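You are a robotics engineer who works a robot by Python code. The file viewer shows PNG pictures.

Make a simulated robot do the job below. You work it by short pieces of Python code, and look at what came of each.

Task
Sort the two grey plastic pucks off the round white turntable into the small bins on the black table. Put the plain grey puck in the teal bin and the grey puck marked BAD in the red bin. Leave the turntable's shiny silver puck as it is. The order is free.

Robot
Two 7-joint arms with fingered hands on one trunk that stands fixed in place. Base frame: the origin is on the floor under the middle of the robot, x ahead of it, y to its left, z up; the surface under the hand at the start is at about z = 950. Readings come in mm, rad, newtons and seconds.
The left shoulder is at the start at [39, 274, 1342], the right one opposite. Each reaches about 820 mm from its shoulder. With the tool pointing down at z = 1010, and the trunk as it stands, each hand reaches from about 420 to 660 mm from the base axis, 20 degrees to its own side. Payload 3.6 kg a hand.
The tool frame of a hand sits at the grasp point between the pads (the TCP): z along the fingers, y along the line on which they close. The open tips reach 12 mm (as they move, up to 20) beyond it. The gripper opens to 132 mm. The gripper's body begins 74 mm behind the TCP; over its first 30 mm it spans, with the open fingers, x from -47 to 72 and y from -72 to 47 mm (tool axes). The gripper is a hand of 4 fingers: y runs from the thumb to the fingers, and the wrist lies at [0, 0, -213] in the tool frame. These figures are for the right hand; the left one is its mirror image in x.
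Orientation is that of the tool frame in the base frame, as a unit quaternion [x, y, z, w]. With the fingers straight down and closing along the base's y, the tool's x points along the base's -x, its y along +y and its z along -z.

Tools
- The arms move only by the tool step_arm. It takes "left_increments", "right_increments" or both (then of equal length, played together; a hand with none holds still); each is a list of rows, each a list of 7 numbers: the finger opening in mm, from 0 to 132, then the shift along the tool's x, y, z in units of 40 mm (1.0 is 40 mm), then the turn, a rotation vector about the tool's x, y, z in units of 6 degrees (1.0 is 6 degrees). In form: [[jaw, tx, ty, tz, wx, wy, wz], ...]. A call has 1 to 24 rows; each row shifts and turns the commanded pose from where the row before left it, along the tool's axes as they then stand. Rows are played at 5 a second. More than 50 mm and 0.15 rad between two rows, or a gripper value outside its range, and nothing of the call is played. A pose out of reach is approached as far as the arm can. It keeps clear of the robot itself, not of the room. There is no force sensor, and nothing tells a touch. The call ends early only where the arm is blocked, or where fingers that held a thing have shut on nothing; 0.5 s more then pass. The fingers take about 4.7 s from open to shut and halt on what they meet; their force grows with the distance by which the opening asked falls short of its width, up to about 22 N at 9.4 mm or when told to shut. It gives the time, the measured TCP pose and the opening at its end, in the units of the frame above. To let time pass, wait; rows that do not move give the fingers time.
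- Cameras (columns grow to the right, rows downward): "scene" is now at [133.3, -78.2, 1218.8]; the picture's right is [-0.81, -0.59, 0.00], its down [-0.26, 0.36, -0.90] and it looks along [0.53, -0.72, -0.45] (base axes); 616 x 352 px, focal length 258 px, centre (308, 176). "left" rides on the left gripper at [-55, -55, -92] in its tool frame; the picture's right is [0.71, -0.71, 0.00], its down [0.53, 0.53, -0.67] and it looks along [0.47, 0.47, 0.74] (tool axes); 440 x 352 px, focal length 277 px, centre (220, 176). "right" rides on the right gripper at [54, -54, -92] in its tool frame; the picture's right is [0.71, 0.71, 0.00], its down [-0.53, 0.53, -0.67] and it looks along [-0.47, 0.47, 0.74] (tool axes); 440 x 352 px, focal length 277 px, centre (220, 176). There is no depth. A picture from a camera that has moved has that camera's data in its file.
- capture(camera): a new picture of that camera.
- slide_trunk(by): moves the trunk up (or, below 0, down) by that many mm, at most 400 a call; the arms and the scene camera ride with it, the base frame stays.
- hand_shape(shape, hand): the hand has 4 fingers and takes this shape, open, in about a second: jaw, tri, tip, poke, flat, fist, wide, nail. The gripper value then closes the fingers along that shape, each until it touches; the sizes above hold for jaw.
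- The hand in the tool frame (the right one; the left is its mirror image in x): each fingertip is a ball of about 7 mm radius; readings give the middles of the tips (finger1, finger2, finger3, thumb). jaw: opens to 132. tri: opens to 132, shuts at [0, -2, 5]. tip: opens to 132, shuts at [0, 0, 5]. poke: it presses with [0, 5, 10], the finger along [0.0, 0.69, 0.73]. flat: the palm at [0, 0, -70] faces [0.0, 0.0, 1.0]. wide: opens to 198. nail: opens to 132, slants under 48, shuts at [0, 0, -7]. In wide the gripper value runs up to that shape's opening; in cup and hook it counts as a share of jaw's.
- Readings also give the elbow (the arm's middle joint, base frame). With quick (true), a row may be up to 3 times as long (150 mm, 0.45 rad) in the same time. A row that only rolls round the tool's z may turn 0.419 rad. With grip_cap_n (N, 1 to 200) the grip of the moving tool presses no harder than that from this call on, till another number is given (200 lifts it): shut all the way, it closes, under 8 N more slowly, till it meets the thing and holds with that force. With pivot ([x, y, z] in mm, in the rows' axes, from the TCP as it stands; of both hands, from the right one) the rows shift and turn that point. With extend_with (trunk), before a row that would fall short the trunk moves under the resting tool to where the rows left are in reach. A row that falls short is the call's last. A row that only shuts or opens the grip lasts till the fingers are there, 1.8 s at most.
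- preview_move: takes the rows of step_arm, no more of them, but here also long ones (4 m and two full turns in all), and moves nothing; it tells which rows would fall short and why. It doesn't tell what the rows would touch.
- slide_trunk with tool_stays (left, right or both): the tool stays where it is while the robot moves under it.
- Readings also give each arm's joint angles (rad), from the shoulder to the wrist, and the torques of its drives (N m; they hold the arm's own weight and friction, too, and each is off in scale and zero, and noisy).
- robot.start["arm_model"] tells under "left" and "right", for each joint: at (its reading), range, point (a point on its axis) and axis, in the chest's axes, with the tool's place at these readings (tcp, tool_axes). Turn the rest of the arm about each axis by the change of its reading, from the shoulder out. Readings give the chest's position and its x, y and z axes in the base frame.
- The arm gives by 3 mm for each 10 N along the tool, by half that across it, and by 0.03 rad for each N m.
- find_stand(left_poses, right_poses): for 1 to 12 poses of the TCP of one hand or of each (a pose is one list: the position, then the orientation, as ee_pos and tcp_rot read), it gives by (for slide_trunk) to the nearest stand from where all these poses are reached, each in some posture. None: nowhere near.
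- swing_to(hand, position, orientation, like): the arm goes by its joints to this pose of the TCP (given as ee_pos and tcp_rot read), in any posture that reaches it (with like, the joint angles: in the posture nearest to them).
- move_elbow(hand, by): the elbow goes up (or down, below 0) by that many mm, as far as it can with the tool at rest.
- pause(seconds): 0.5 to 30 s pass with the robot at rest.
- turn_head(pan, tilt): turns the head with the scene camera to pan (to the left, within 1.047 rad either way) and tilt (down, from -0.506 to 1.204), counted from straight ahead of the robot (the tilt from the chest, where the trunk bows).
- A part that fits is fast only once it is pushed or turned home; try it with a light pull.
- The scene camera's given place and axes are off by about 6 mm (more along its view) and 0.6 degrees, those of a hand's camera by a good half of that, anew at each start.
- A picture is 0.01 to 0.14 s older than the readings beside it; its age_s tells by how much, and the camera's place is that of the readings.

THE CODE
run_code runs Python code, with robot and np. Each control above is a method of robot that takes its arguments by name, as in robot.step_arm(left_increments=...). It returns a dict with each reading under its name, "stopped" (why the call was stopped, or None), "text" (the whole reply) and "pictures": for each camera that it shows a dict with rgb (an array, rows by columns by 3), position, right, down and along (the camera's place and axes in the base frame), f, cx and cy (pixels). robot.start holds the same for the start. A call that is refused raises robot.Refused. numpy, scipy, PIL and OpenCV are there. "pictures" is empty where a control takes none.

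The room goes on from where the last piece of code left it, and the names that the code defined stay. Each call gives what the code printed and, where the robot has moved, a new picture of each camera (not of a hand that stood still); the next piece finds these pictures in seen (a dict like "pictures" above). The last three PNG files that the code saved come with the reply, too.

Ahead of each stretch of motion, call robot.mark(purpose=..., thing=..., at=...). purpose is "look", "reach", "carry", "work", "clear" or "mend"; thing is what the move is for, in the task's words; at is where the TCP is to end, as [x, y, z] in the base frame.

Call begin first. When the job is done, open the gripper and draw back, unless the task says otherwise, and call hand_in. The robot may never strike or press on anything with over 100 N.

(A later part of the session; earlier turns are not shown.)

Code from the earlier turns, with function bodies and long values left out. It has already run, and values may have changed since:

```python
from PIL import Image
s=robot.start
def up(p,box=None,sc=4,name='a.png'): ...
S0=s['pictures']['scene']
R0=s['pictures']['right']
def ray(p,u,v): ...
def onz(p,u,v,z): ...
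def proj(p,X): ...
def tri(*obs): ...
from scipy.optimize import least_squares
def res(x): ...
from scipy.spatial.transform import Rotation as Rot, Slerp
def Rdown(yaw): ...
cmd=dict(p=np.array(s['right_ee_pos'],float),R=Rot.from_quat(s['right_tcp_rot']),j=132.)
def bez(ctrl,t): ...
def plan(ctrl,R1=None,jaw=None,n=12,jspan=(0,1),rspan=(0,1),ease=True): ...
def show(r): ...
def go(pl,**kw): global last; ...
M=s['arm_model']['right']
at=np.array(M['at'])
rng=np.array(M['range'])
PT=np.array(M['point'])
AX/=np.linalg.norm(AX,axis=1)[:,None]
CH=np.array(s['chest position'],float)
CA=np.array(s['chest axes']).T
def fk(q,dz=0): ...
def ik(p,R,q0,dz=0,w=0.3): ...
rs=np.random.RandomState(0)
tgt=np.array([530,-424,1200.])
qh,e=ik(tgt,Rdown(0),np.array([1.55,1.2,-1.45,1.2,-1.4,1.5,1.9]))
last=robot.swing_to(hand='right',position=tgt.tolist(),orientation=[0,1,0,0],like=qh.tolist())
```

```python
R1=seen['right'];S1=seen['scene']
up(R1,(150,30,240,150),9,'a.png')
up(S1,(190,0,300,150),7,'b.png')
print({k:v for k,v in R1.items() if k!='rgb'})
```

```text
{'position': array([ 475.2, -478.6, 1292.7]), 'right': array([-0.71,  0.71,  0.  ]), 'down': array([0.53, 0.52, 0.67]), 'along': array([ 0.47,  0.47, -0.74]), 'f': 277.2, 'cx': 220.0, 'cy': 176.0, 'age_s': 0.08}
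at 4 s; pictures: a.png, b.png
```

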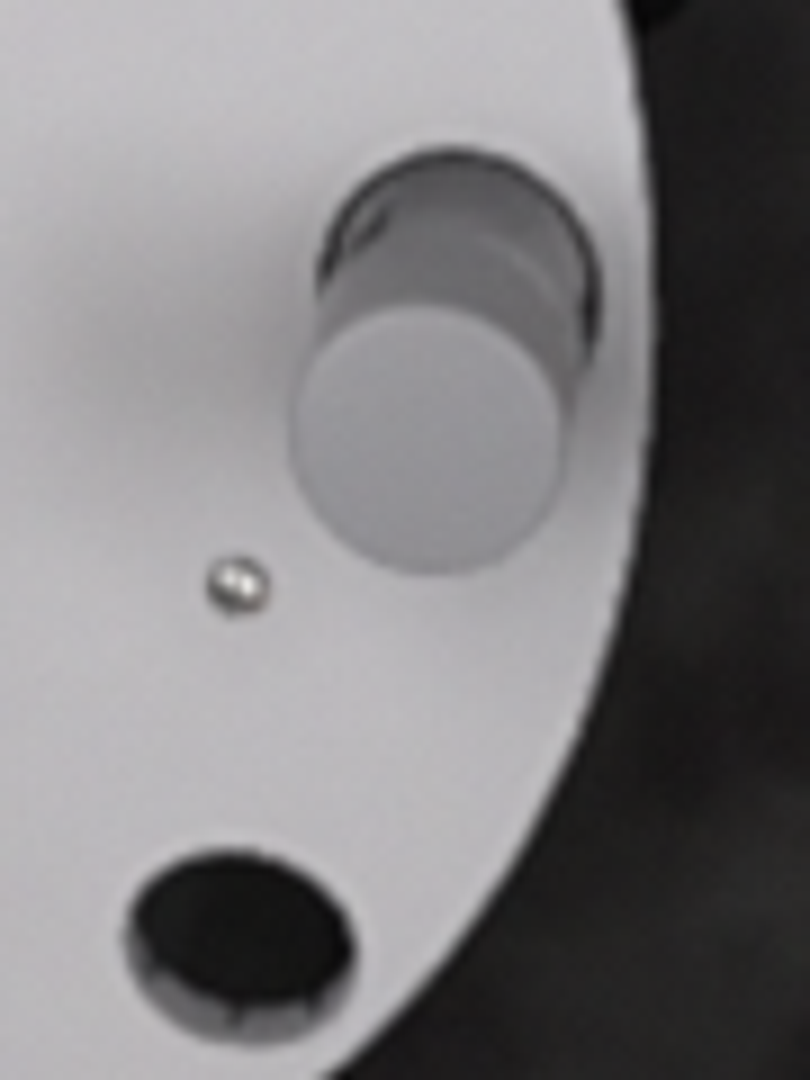

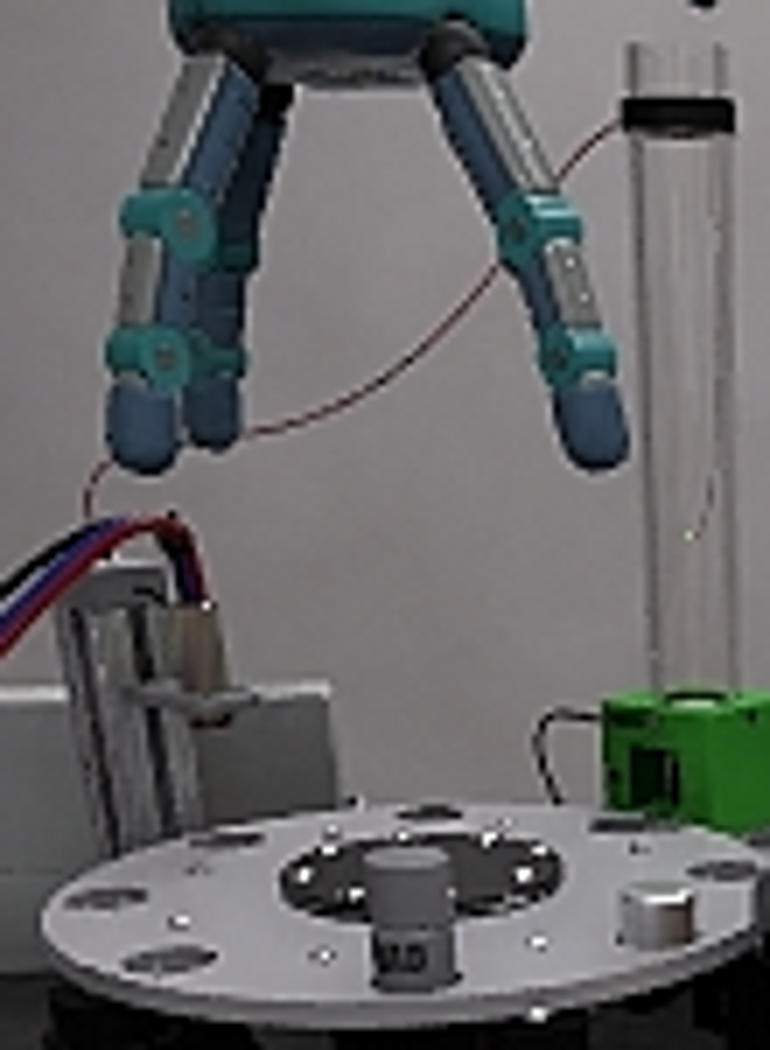

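```python
sc=lambda u,v:(190+u/11,105+v/11)
r1=lambda u,v:(150+u/9,30+v/9)
for n,a,b in [('top',sc(638,190),r1(427,440)),('base',sc(652,380),r1(459,292)),('screw',sc(503,345),r1(238,585)),('h1',sc(266,352),r1(240,948)),('screw2',sc(840,323),(162,17.5)),('screw3',sc(282,293),(141,138.5)),('h2',sc(165,257),(115,159))]:
    print(n,tri((S0,*a),(R1,*b)))
def tips(r): return np.array(r['right_ee_pos'])+Rot.from_quat(r['right_tcp_rot']).apply(np.array(r['right_fingertips']))
T1=tips(last);print((proj(S1,T1)-[190,0])*7);print(proj(R1,T1))
from PIL import ImageDraw
def over(p,X,box=None,sc=3,name='a.png',rad=None,lines=()):
    im=Image.fromarray(np.asarray(p['rgb']).astype(np.uint8));box=box or (0,0,im.width,im.height)
    im=im.crop(box);im=im.resize((im.width*sc,im.height*sc),Image.BICUBIC);d=ImageDraw.Draw(im)
    for x in X:
        u,v=(proj(p,x)-box[:2])*sc;r=2 if rad is None else rad*p['f']/((x-p['position'])@p['along'])*sc
        d.ellipse([u-r,v-r,u+r,v+r],outline='red')
    for l in lines: d.line([tuple(q) for q in (proj(p,l)-box[:2])*sc],fill='yellow')
    im.save(name)
over(R1,T1,rad=7)
```

```text
top (array([ 548.7 , -429.98, 1080.33]), [array([-1. , -0.4]), array([-0., -3.])])
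base (array([ 548.75, -428.73, 1043.07]), [array([-0.9, -0.3]), array([-0. , -2.4])])
screw (array([ 587.7 , -424.86, 1043.87]), [array([-0.8, -0.3]), array([-0.1, -2.1])])
h1 (array([ 623.84, -395.46, 1043.23]), [array([-0.7, -0.4]), array([-0.1, -1.6])])
screw2 (array([ 544.06, -474.84, 1043.67]), [array([-1.1, -0.2]), array([-0.2, -3.6])])
screw3 (array([ 653.15, -420.44, 1044.21]), [array([-0.8, -0.4]), array([-0.1, -1.8])])
h2 (array([ 699.82, -424.49, 1042.73]), [array([-0.4, -0.2]), array([-0. , -0.9])])
[[587.22 441.58]
 [143.76 443.81]
 [213.65 425.21]
 [577.98 425.51]]
[[378.4   36.89]
 [309.37 229.78]
 [129.23 228.49]
 [ 58.37  33.74]]
at 4 s; pictures: a.png
```

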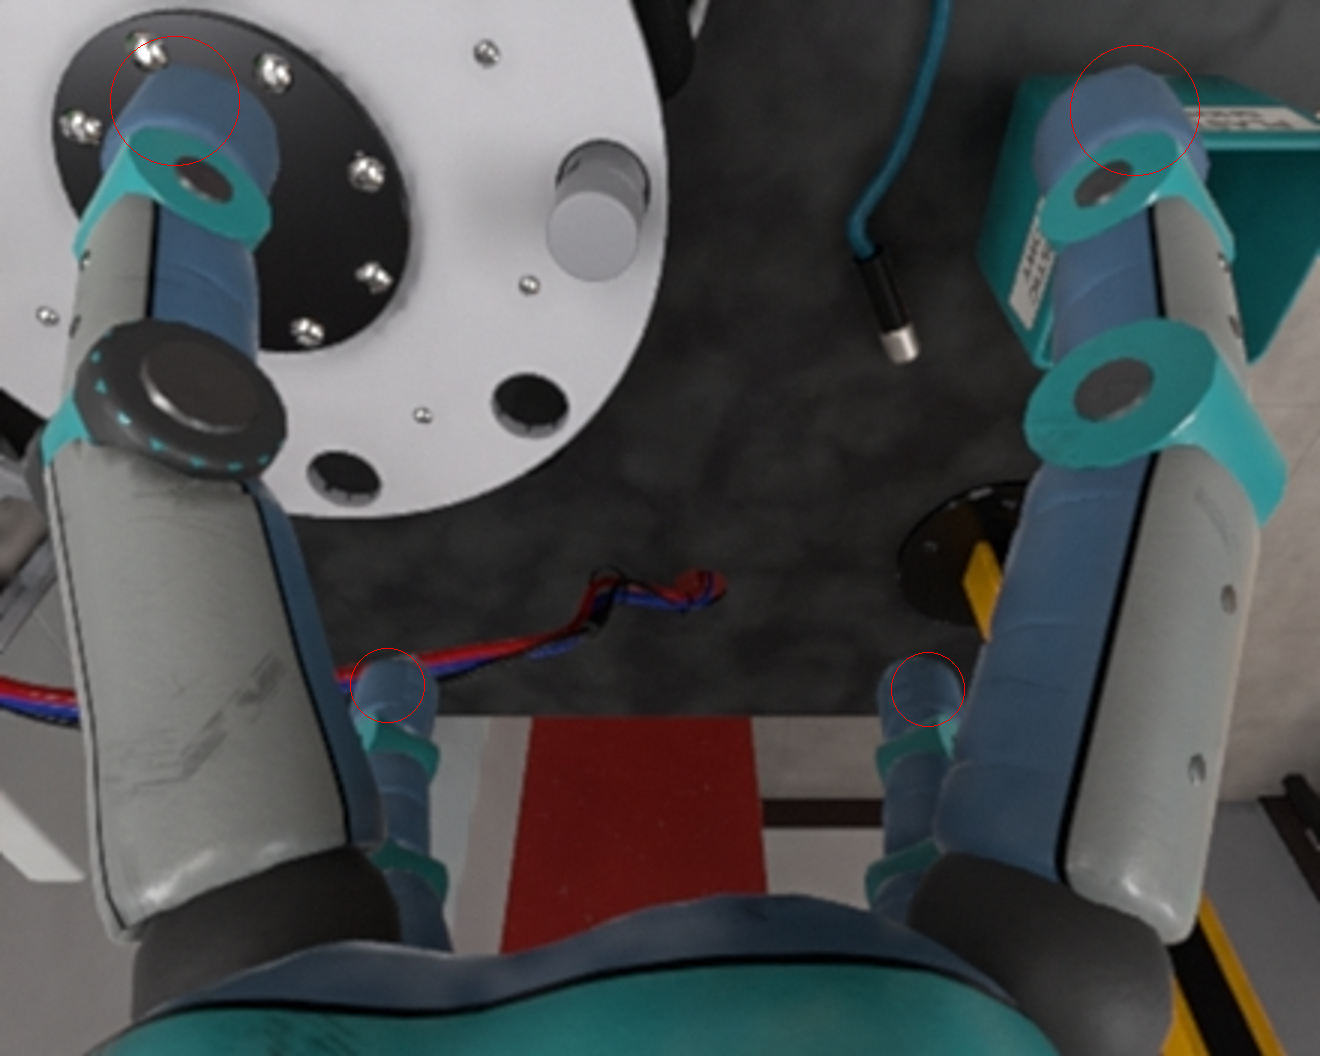

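```python
pl=plan([[546.5,-430.7,1160],[546.5,-430.7,1103]],None,46,n=16,jspan=(0,0.95))
pv=robot.preview_move(right_increments=pl[0])['text'];print(pv)
if 'fall short' not in pv or 'no row' in pv.lower():
    robot.mark(purpose='reach',thing='plain grey puck',at=[546.5,-430.7,1076])
    go(pl)
    R2=last['pictures']['right'];S2=last['pictures']['scene'];T2=tips(last)
    over(R2,T2,rad=7,name='a.png');over(S2,T2,(200,40,310,160),8,'b.png',rad=7)
```

```text
every row is in reach
right fingertips at the last pose, as now bent (base frame): [[475.0, -431.0, 1098.0], [547.0, -359.0, 1098.0], [619.0, -431.0, 1098.0], [547.0, -504.0, 1098.0]]
stopped None
clock 8.0
right_ee_pos [546.8, -430.3, 1102.6]
right_tcp_rot [0.001, 1.0, 0.0, 0.0]
right_gripper_width 45.7
right_fingertips [[28.1, -0.4, 3.6], [0.7, 27.5, 3.9], [-27.2, 0.3, 4.0], [0.6, -26.5, 4.9]]
right_joint angles [1.379, 1.145, -1.435, 1.204, -1.401, 1.415, 1.897]
right_joint torques [12.76, 7.23, 3.71, -1.95, -0.08, -0.03, 0.01]
right_elbow [267.1, -496.6, 1358.1]
chest position [0.5, 0.0, 1315.4]
Traceback (most recent call last):
  File "code12", line 7, in <module>
    R2=last['pictures']['right'];S2=last['pictures']['scene'];T2=tips(last)
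       ~~~~~~~~~~~~~~~~^^^^^^^^^
KeyError: 'right'
at 8 s; pictures: scene, right
```

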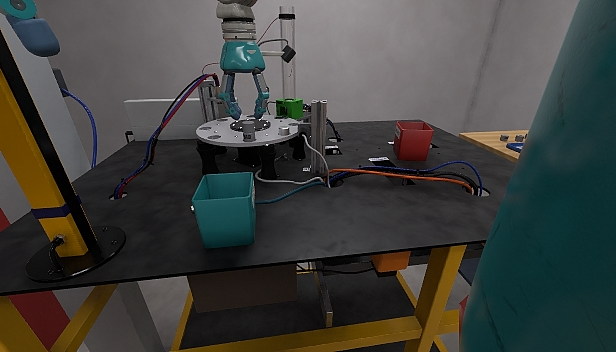

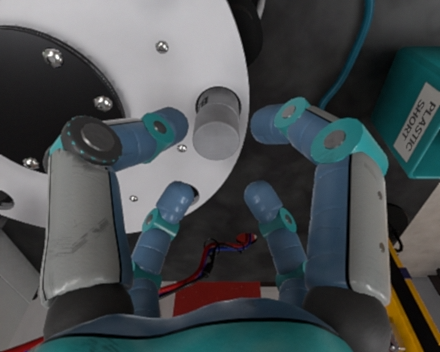

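```python
R2=seen['right'];S2=seen['scene'];T2=tips(last);L2=last
def circ(c,r,n=40): return np.array([np.array(c)+[r*np.cos(a),r*np.sin(a),0] for a in np.linspace(0,2*np.pi,n)])
over(R2,T2,(130,60,310,240),6,rad=7,name='a.png',lines=[circ([546.5,-430.7,1080],12.5)]);over(S2,T2,(200,30,310,160),8,'b.png',rad=7,lines=[circ([546.5,-430.7,1080],12.5)])
```

```text
at 8 s; pictures: a.png, b.png
```

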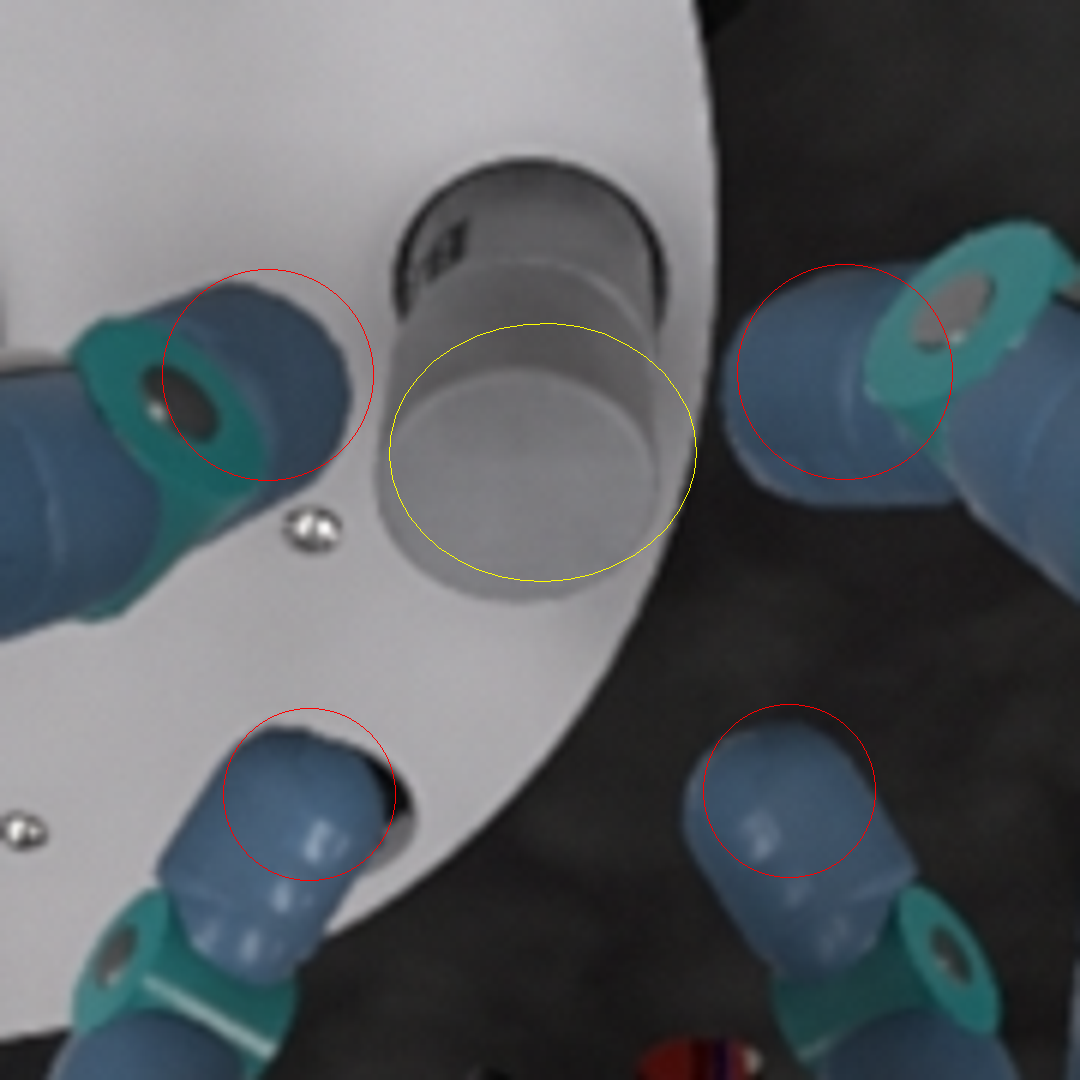

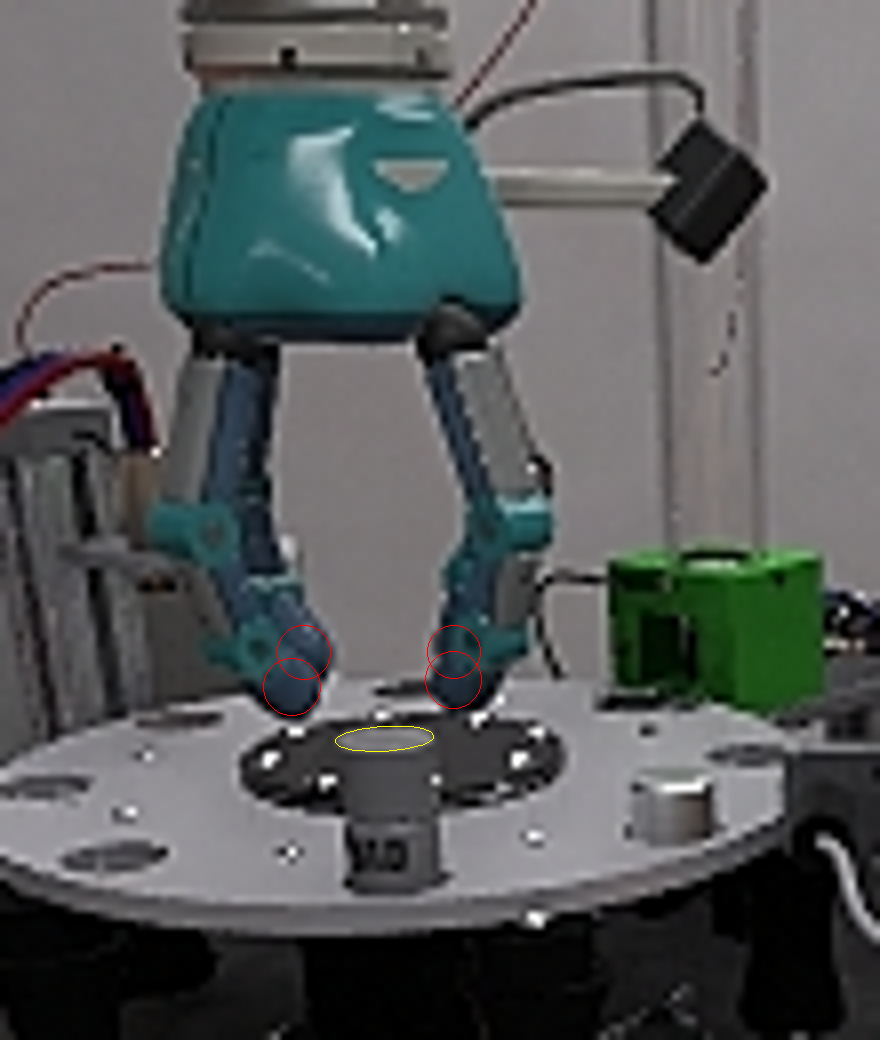

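```python
r2=lambda u,v:(130+u/6,60+v/6)
print('top',tri((R1,*r1(427,440)),(R2,*r2(517,484))));print('screw',tri((R1,*r1(238,585)),(R2,*r2(313,529))));print('screw3',tri((R1,141,138.5),(R2,*r2(22,832))))
robot.mark(purpose='reach',thing='plain grey puck',at=[547.5,-430.7,1076])
pl=plan([[547.5,-430.7,1076]],None,36,n=5)
rows=pl[0]+[[0,0,0,0,0,0,0]];pl[1]['j']=0
go((rows,pl[1]),grip_cap_n=10)
def snap():
    return robot.capture(camera='right')['pictures']['right'],robot.capture(camera='scene')['pictures']['scene']
R3,S3=snap()
up(R3,(130,80,310,260),5,'a.png');up(S3,(210,70,290,150),11,'b.png')
```

```text
top (array([ 553.76, -426.39, 1071.5 ]), [array([-0.2,  0.1]), array([ 0.3, -0.1])])
screw (array([ 593.1 , -421.81, 1035.9 ]), [array([-0.2,  0. ]), array([ 0.2, -0. ])])
screw3 (array([ 660.93, -417.28, 1036.19]), [array([-0.2, -0. ]), array([0.2, 0. ])])
stopped None
clock 10.6
right_ee_pos [546.3, -430.7, 1074.8]
right_tcp_rot [0.001, 1.0, 0.0, 0.0]
right_gripper_width 19.3
right_fingertips [[16.4, 0.9, 5.6], [0.3, 17.4, 4.8], [-17.6, 0.0, 4.8], [-0.1, -15.3, 5.0]]
right_joint angles [1.335, 1.122, -1.442, 1.189, -1.417, 1.365, 1.892]
right_joint torques [12.93, 7.39, 3.66, -1.62, -0.09, -0.03, 0.04]
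right_elbow [265.2, -494.4, 1342.7]
chest position [0.7, 0.0, 1315.4]
at 11 s; pictures: scene, right, a.png, b.png
```

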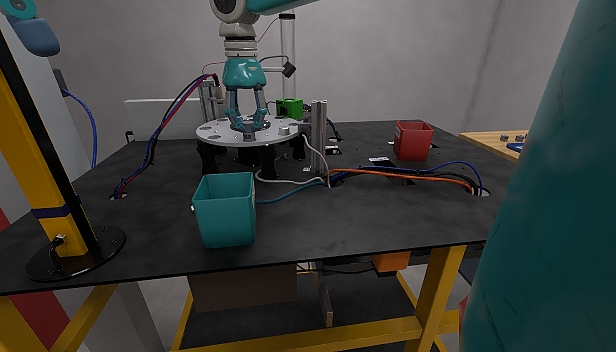

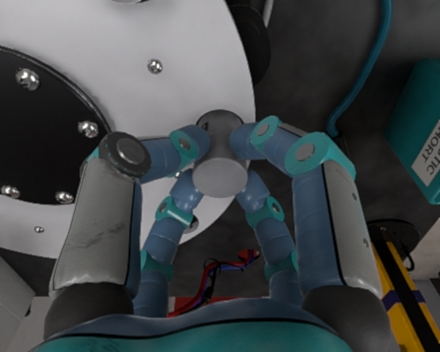

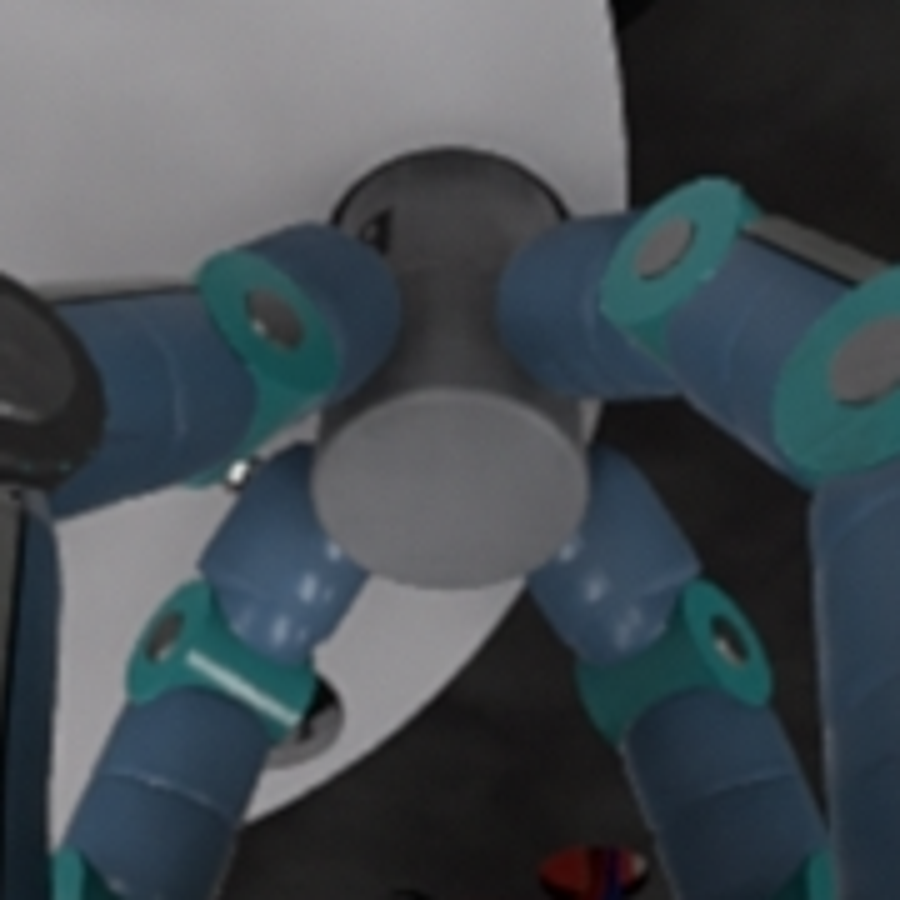

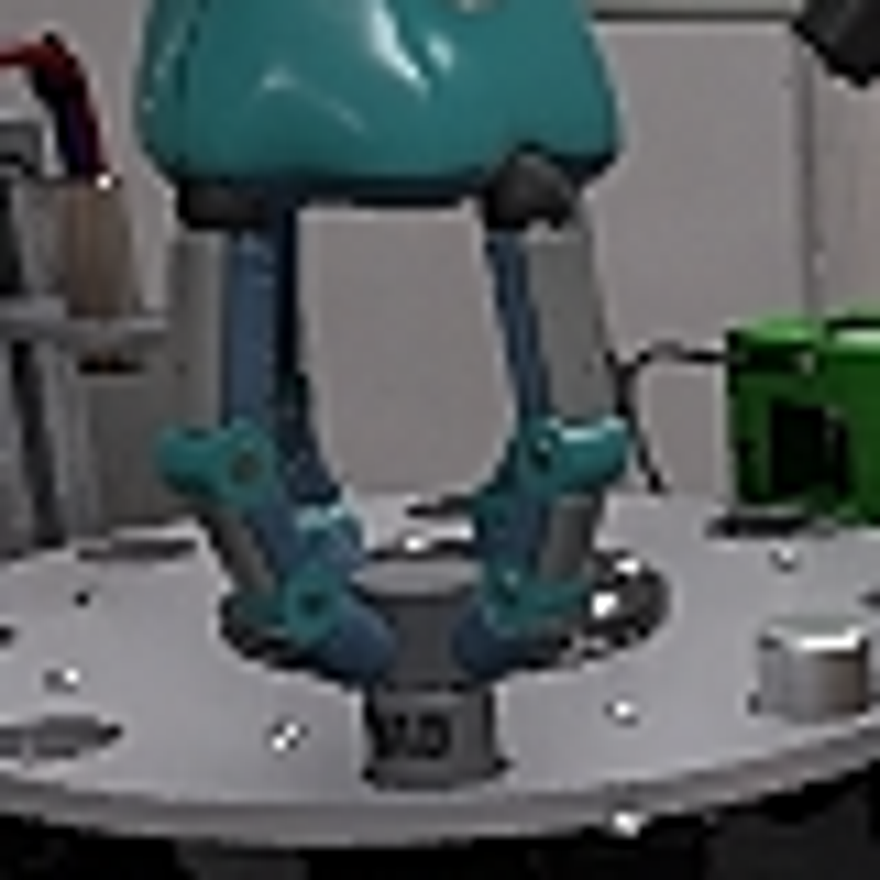

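```python
L3=last;T3=tips(last)
pl=plan([[547.5,-430.7,1125],[547.5,-430.7,1125],[429.5,-276,1125],[429.5,-276,1066]],None,0,n=16)
print(pl[2])
pv=robot.preview_move(right_increments=pl[0])['text'];print(pv)
if 'every row is in reach' in pv:
    robot.mark(purpose='carry',thing='plain grey puck',at=[429.5,-276,1030])
    go(pl)
    R4,S4=snap();L4=last;T4=tips(last)
    up(R4,None,3,'a.png');up(S4,(170,90,300,260),6,'b.png')
```

```text
[[ 547.5  -430.7  1078.32]
 [ 547.44 -430.62 1085.2 ]
 [ 546.66 -429.6  1096.27]
 [ 541.92 -423.39 1108.75]
 [ 531.74 -410.03 1115.68]
 [ 519.16 -393.55 1118.09]
 [ 505.42 -375.53 1117.97]
 [ 491.17 -356.85 1116.05]
 [ 477.03 -338.31 1112.58]
 [ 463.61 -320.72 1107.63]
 [ 451.56 -304.92 1101.22]
 [ 441.55 -291.79 1093.33]
 [ 434.36 -282.37 1084.17]
 [ 430.59 -277.43 1074.96]
 [ 429.57 -276.09 1068.32]
 [ 429.5  -276.   1066.  ]]
every row is in reach
right fingertips at the last pose, as now bent (base frame): [[413.0, -276.0, 1061.0], [429.0, -258.0, 1061.0], [446.0, -276.0, 1061.0], [429.0, -291.0, 1061.0]]
stopped None
clock 14.2
right_ee_pos [429.1, -275.7, 1064.8]
right_tcp_rot [0.001, 1.0, 0.0, 0.0]
right_gripper_width 19.2
right_fingertips [[16.4, 0.9, 5.6], [0.3, 17.4, 4.8], [-17.6, 0.0, 4.8], [-0.1, -15.3, 5.0]]
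right_joint angles [1.395, 1.168, -1.496, 1.923, -1.548, 1.292, 2.602]
right_joint torques [11.01, 6.34, 3.93, -1.05, -0.05, -0.05, 0.0]
right_elbow [260.8, -497.9, 1358.4]
chest position [1.9, -0.3, 1313.4]
at 14 s; pictures: scene, right, a.png, b.png
```

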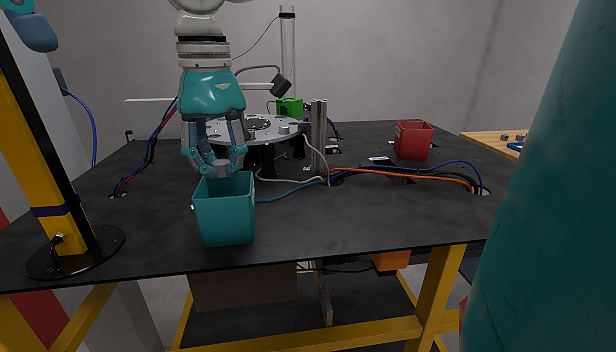

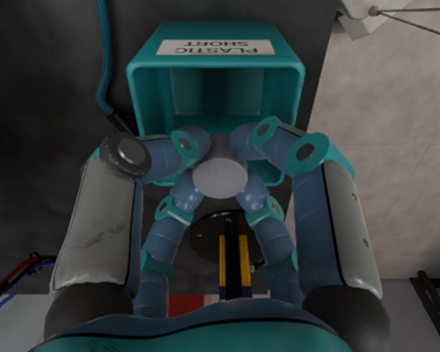

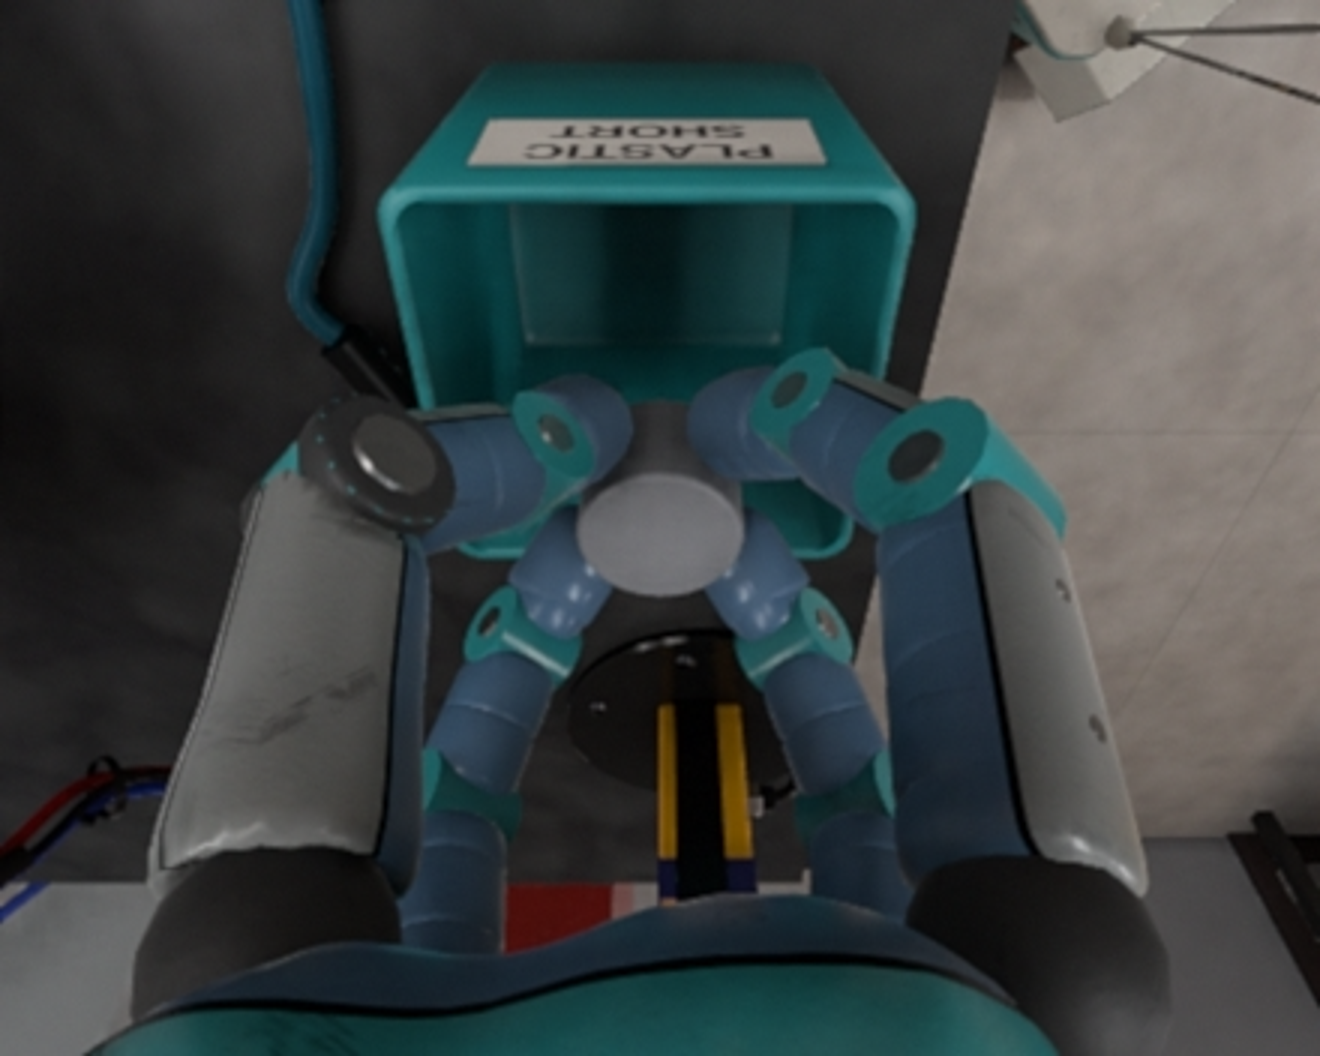

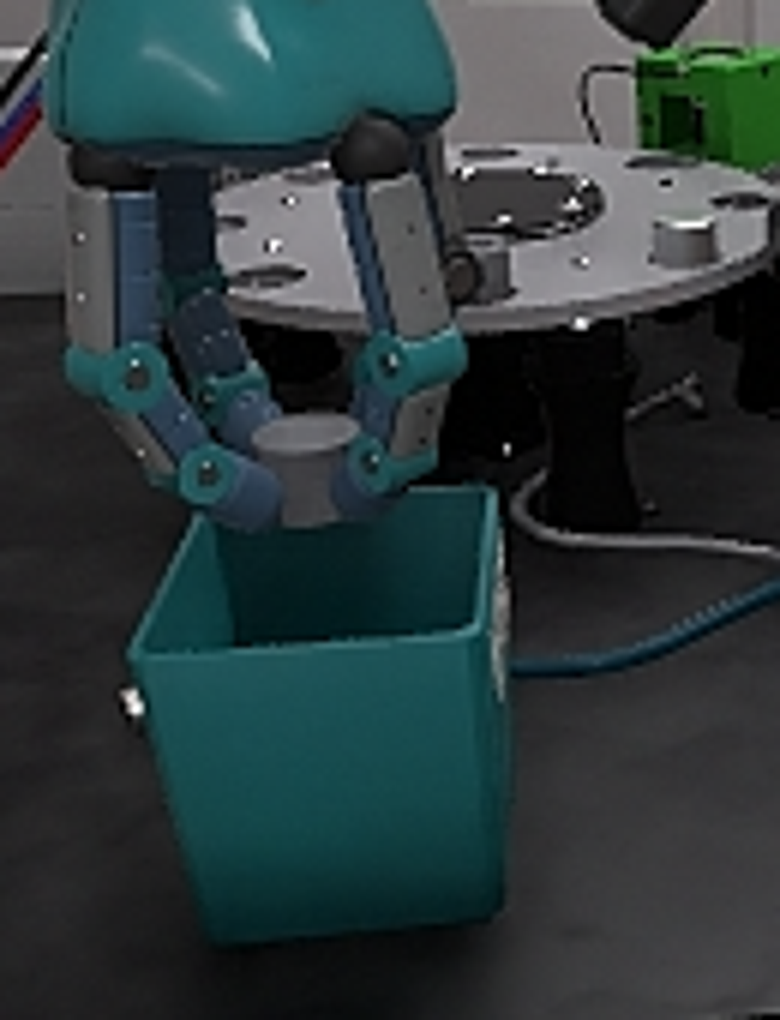

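```python
def adj(p,x):
    A=np.array([p['right'],p['down'],p['along']]).T
    B=A@Rot.from_rotvec(np.radians(x[3:6])).as_matrix()
    q=dict(p);q.update(position=p['position']+A@x[:3],right=B[:,0],down=B[:,1],along=B[:,2]);return q
s4=lambda u,v:(170+u/6,90+v/6)
r3=lambda u,v:(130+u/5,80+v/5)
obs={
'top':[('s',S0,sc(638,190)),('r',R1,r1(427,440)),('r',R2,r2(517,484))],
'screw':[('s',S0,sc(503,345)),('r',R1,r1(238,585)),('r',R2,r2(313,529)),('r',R3,r3(236,471))],
'screw2':[('s',S0,sc(840,323)),('r',R1,(162,17.5)),('r',R2,(162.5,47.3)),('r',R3,(155.3,66.5))],
'screw3':[('s',S0,sc(282,293)),('r',R1,(141,138.3)),('r',R2,r2(22,832))],
'h1':[('s',S0,sc(266,352)),('r',R1,r1(240,948))],
'h2':[('s',S0,sc(165,257)),('r',R1,(115,159))],
'c1':[('s',S0,(249.7,196.8)),('r',R0,(734/3,395/3)),('r',R4,(903/3,200/3)),('s',S4,s4(484,634))],
'c2':[('s',S0,(252.2,172.4)),('r',R0,(573/3,395/3)),('r',R4,(392/3,200/3)),('s',S4,s4(495,488))],
'c3':[('s',S0,(191.8,200.6)),('r',R0,(726/3,510/3)),('r',R4,(842/3,552/3)),('s',S4,s4(132,656))],
'c4':[('s',S0,(204.7,174.7)),('r',R0,(580/3,510/3)),('r',R4,(466/3,553/3))],
}
names=list(obs);X0=np.array([tri(*[(p,*uv) for _,p,uv in obs[n]])[0] for n in names])
def cen(L): return np.array(L['right_ee_pos'])
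def resid(x):
    xs,xr=x[:6],x[6:12];h=x[12];X=x[13:].reshape(-1,3);out=[]
    for n,Xn in zip(names,X):
        for k,p,uv in obs[n]: out+=list((proj(adj(p,xs if k=='s' else xr),Xn)-uv)/(0.4 if k=='s' else 0.9))
    for L,Rr,Ss,uvr,uvs in [(L3,R3,S3,r3(450,488),(210+422/11,70+577/11)),(L4,R4,S4,(661/3,534/3),s4(305,434))]:
        c=cen(L)+[0.3,0.5,h]
        out+=list((proj(adj(Rr,xr),c)-uvr)/1.5)+list((proj(adj(Ss,xs),c)-uvs)/0.5)
    for t,uv in zip(T2,[r2(828,388),r2(770,808),r2(297,810),r2(247,388)]): out+=list((proj(adj(R2,xr),t)-uv)/2.5)
    out+=list(xs/[4,4,7,.5,.5,.5])+list(xr/[2.5,2.5,4,.3,.3,.3])
    return np.array(out)
r=least_squares(resid,np.r_[np.zeros(12),5,X0.ravel()]);xs,xr=r.x[:6],r.x[6:12]
print(xs,xr,r.x[12],np.sqrt(np.mean(r.fun**2)))
XX=dict(zip(names,r.x[13:].reshape(-1,3)))
for n in XX:print(n,XX[n])
zr=np.mean([XX[c][2] for c in ('c1','c2','c3','c4')]);print(np.mean([XX[c] for c in ('c1','c2','c3','c4')],0))
R4a=adj(R4,xr);S4a=adj(S4,xs)
e1=np.array([-1,1,0])/2**.5;e2=np.array([1,1,0])/2**.5
for n,uv in dict(l=(399,240),l2=(432,390),r=(897,240),r2=(876,360),n=(650,203),f=(810,546),f2=(490,547),cr=(888,211),cl=(408,211)).items():
    d=onz(R4a,uv[0]/3,uv[1]/3,zr)-cen(L4);print(n,round(d@e1,1),round(d@e2,1))
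# finger2 (+y) outline seen by scene; intersect with its side planes
def onplane(p,u,v,pt,nrm):
    o,d=ray(p,u,v);return o+d*((pt-o)@nrm)/(d@nrm)
for n,uv in dict(pip=(138,377),pip_out=(104,372),dip=(207,474),dip_out=(178,480)).items():
    print(n,onplane(S4a,*s4(*uv),cen(L4)+[-9,0,0],np.array([1,0,0]))-cen(L4))
for n,uv in dict(pip=(916,458),pip_out=(975,410),dip=(790,388),dip_out=(828,352)).items():
    print('f1',n,onplane(R4a,uv[0]/3,uv[1]/3,cen(L4)+[0,-9,0],np.array([0,1,0]))-cen(L4))
print('f1 pip',tri((S4a,*s4(388,362)),(adj(S3,xs)|{'position':adj(S3,xs)['position']+cen(L4)-cen(L3)},210+542/11,70+455/11))[0]-cen(L4))
S0a=adj(S0,xs)
print('red top',[onz(S0a,360+u/12,100+v/12,zr) for u,v in [(510,358),(880,368),(770,262),(445,257)]])
```

```text
[-3.93  1.92  6.77  0.33  0.15  0.47] [ 1.29 -0.65 -9.36  0.1  -0.2   0.09] 7.346306393576646 0.7730898682912889
top [ 547.38 -431.69 1080.05]
screw [ 586.8  -427.27 1043.88]
screw2 [ 542.13 -477.03 1043.88]
screw3 [ 652.96 -423.25 1044.94]
h1 [ 622.93 -397.52 1044.18]
h2 [ 700.32 -427.78 1043.81]
c1 [ 377.61 -274.36 1037.82]
c2 [ 432.43 -329.48 1037.61]
c3 [ 428.81 -222.32 1039.59]
c4 [ 484.05 -278.34 1039.31]
[ 430.72 -276.13 1038.58]
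l -40.4 -29.5
l2 -40.4 -2.2
r 37.3 -29.1
r2 37.6 -7.9
n -1.2 -35.1
f 31.2 36.2
f2 -35.5 36.2
cr 35.0 -33.7
cl -38.1 -34.1
pip [-9.   43.54 37.57]
pip_out [-9.   50.11 40.67]
dip [-9.   33.16 12.56]
dip_out [-9.   39.76 13.66]
f1 pip [-42.56  -9.    39.57]
f1 pip_out [-48.97  -9.    38.58]
f1 dip [-31.39  -9.    15.26]
f1 dip_out [-37.29  -9.    14.11]
f1 pip [-38.76   4.88  34.57]
red top [array([ 312.65, -704.22, 1038.58]), array([ 250.69, -738.72, 1038.58]), array([ 289.91, -812.65, 1038.58]), array([ 350.28, -776.27, 1038.58])]
at 14 s; pictures: none, as the robot has not moved
```

```python
robot.mark(purpose='carry',thing='plain grey puck',at=[430.6,-276.5,1030.5])
go(plan([[430.6,-276.5,1030.5]],None,0,n=5))
robot.mark(purpose='clear',thing='plain grey puck',at=[430.6,-276.5,1030.5])
go(([[30,0,0,0,0,0,0]],dict(j=30)))
R5,S5=snap();L5=last
up(R5,None,3,'a.png');up(S5,(170,90,300,260),6,'b.png')
```

```text
stopped None
clock 15.6
right_ee_pos [430.9, -276.2, 1030.9]
right_tcp_rot [0.001, 1.0, 0.0, 0.0]
right_gripper_width 19.2
right_fingertips [[16.4, 0.9, 5.6], [0.3, 17.4, 4.8], [-17.6, 0.0, 4.8], [-0.1, -15.3, 5.0]]
right_joint angles [1.333, 1.133, -1.52, 1.894, -1.611, 1.239, 2.606]
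right_joint torques [11.34, 7.1, 3.88, -0.25, -0.09, -0.04, 0.02]
right_elbow [266.8, -493.4, 1339.6]
chest position [1.9, -0.3, 1313.4]
stopped None
clock 16.7
right_ee_pos [430.9, -276.2, 1031.1]
right_tcp_rot [0.001, 1.0, 0.0, 0.0]
right_gripper_width 29.0
right_fingertips [[20.2, -0.2, 4.7], [-0.4, 22.1, 5.3], [-20.9, -0.2, 4.7], [0.7, -22.0, 5.3]]
right_joint angles [1.333, 1.133, -1.52, 1.894, -1.611, 1.239, 2.606]
right_joint torques [11.51, 6.5, 3.86, -0.23, -0.08, -0.01, 0.03]
right_elbow [263.9, -499.4, 1337.9]
chest position [1.9, -0.3, 1313.4]
at 17 s; pictures: scene, right, a.png, b.png
```

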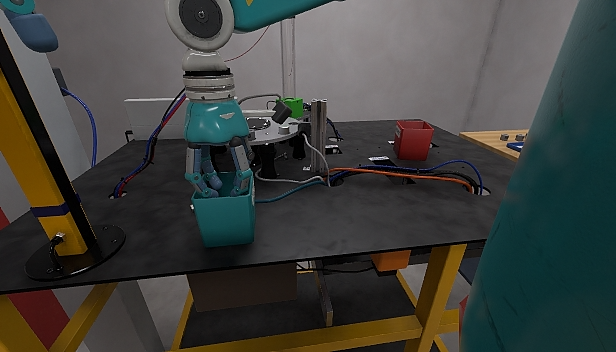

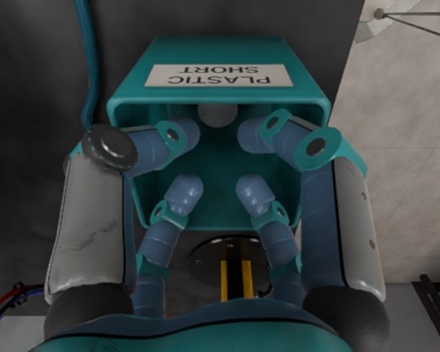

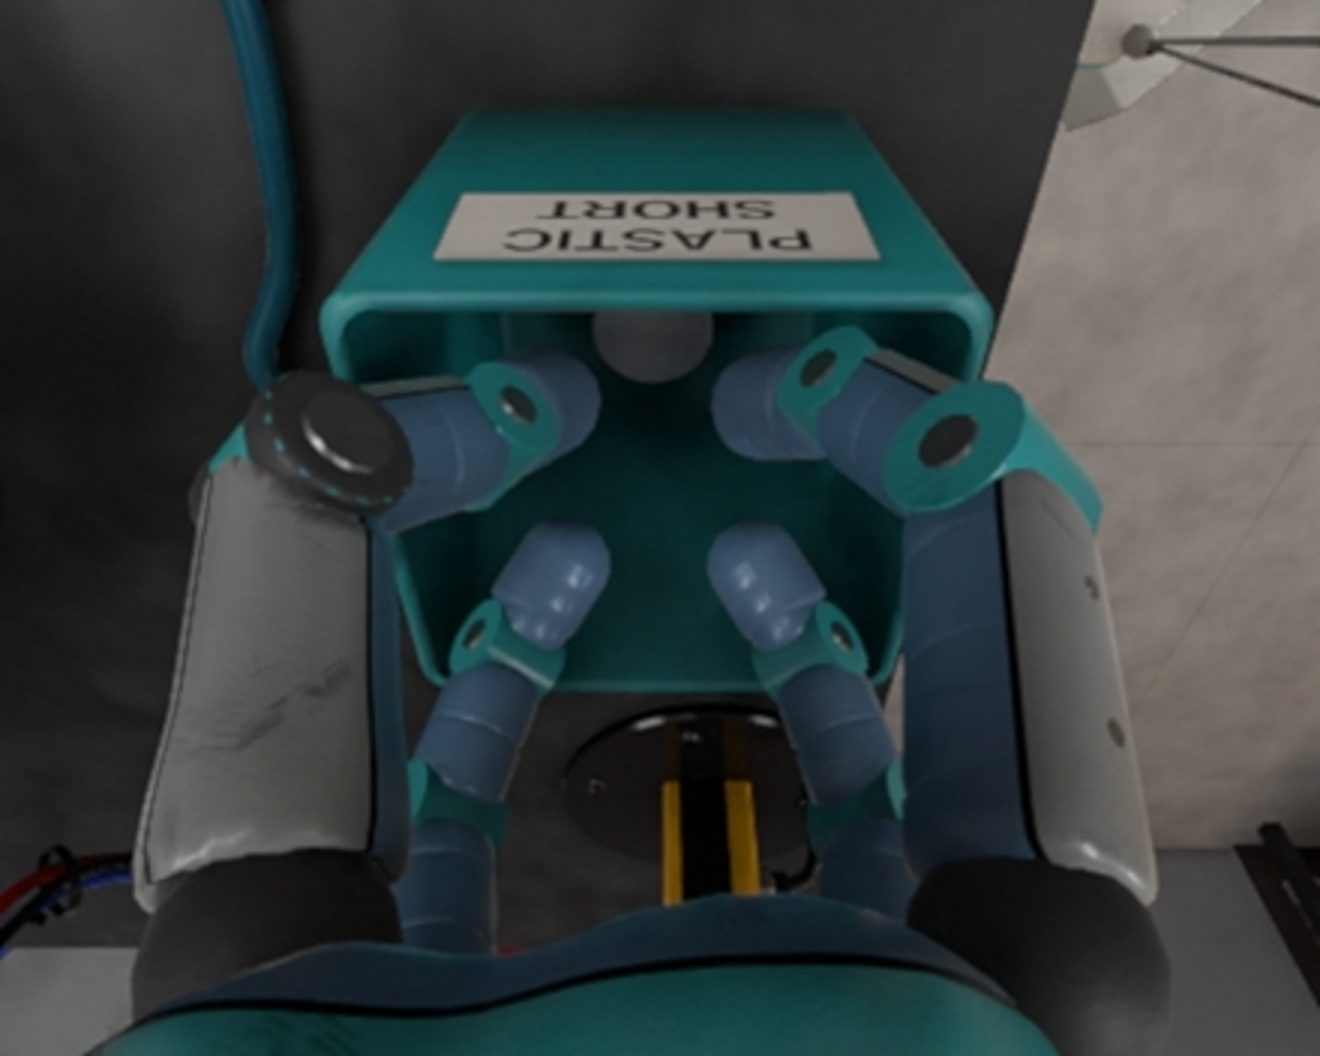

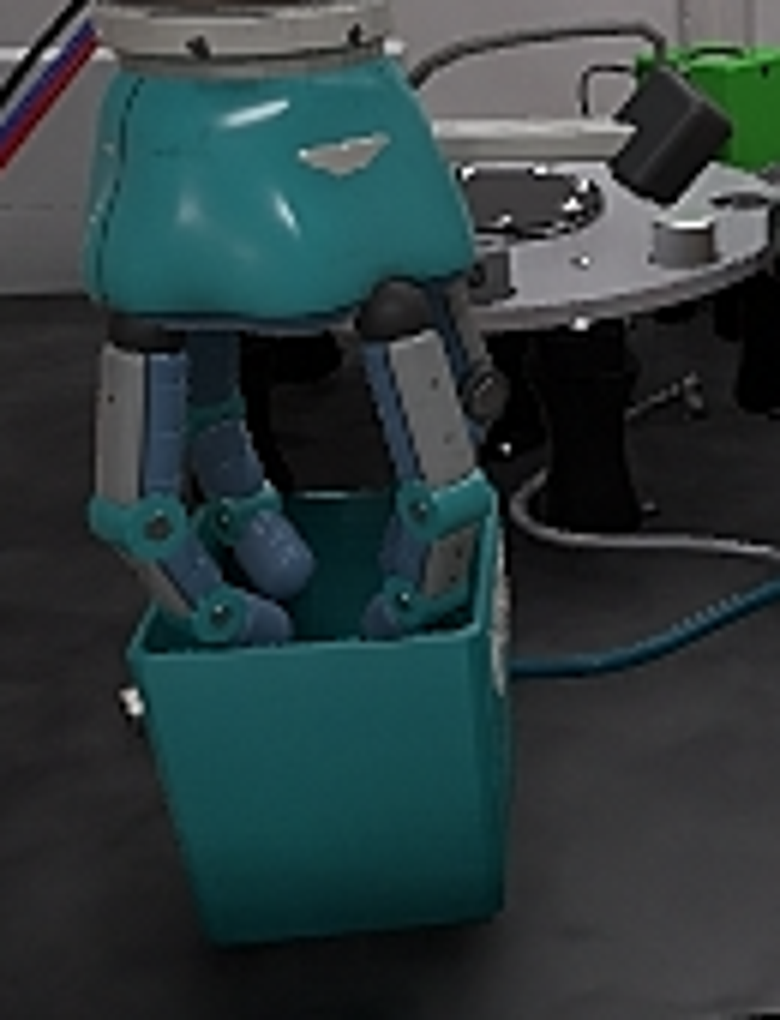

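```python
pl=plan([[430.6,-276.5,1125],[430.6,-276.5,1125],[547,-430.3,1125],[547,-430.3,1084]],None,40,n=15,jspan=(0.35,0.9))
print(pl[2])
pv=robot.preview_move(right_increments=pl[0])['text'];print(pv)
if 'every row is in reach' in pv:
    robot.mark(purpose='reach',thing='grey puck marked BAD',at=[547,-430.3,1059])
    go(pl)
    R6,S6=snap();L6=last;T6=tips(last)
    cs=[circ([547,-430.3,1061],11.5),circ([547,-430.3,1043.8],12.5)]
    over(adj(R6,xr),T6,(130,60,310,240),6,rad=7,name='a.png',lines=cs);over(adj(S6,xs),T6,(210,80,300,160),11,'b.png',rad=7,lines=cs)
```

```text
[[ 430.6  -276.5  1033.41]
 [ 430.61 -276.52 1042.01]
 [ 430.79 -276.75 1055.92]
 [ 431.86 -278.17 1074.44]
 [ 436.67 -284.51 1095.3 ]
 [ 448.84 -300.6  1110.16]
 [ 464.82 -321.71 1116.16]
 [ 481.58 -343.86 1117.43]
 [ 497.98 -365.53 1115.99]
 [ 513.19 -385.63 1112.68]
 [ 526.45 -403.15 1107.83]
 [ 537.03 -417.12 1101.57]
 [ 544.05 -426.4  1094.07]
 [ 546.78 -430.01 1086.88]
 [ 547.   -430.3  1084.  ]]
every row is in reach
right fingertips at the last pose, as now bent (base frame): [[526.0, -430.0, 1079.0], [547.0, -408.0, 1079.0], [568.0, -430.0, 1079.0], [547.0, -452.0, 1079.0]]
stopped None
clock 20.3
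right_ee_pos [547.3, -430.5, 1083.7]
right_tcp_rot [0.001, 1.0, 0.0, 0.0]
right_gripper_width 38.3
right_fingertips [[27.0, 0.8, 4.0], [-0.2, 25.9, 5.4], [-26.7, 0.1, 5.4], [0.0, -26.1, 5.8]]
right_joint angles [1.358, 1.129, -1.454, 1.192, -1.403, 1.375, 1.892]
right_joint torques [12.92, 8.42, 3.62, -1.12, -0.12, -0.05, 0.06]
right_elbow [268.2, -491.6, 1347.0]
chest position [1.3, 0.4, 1313.7]
at 20 s; pictures: scene, right, a.png, b.png
```

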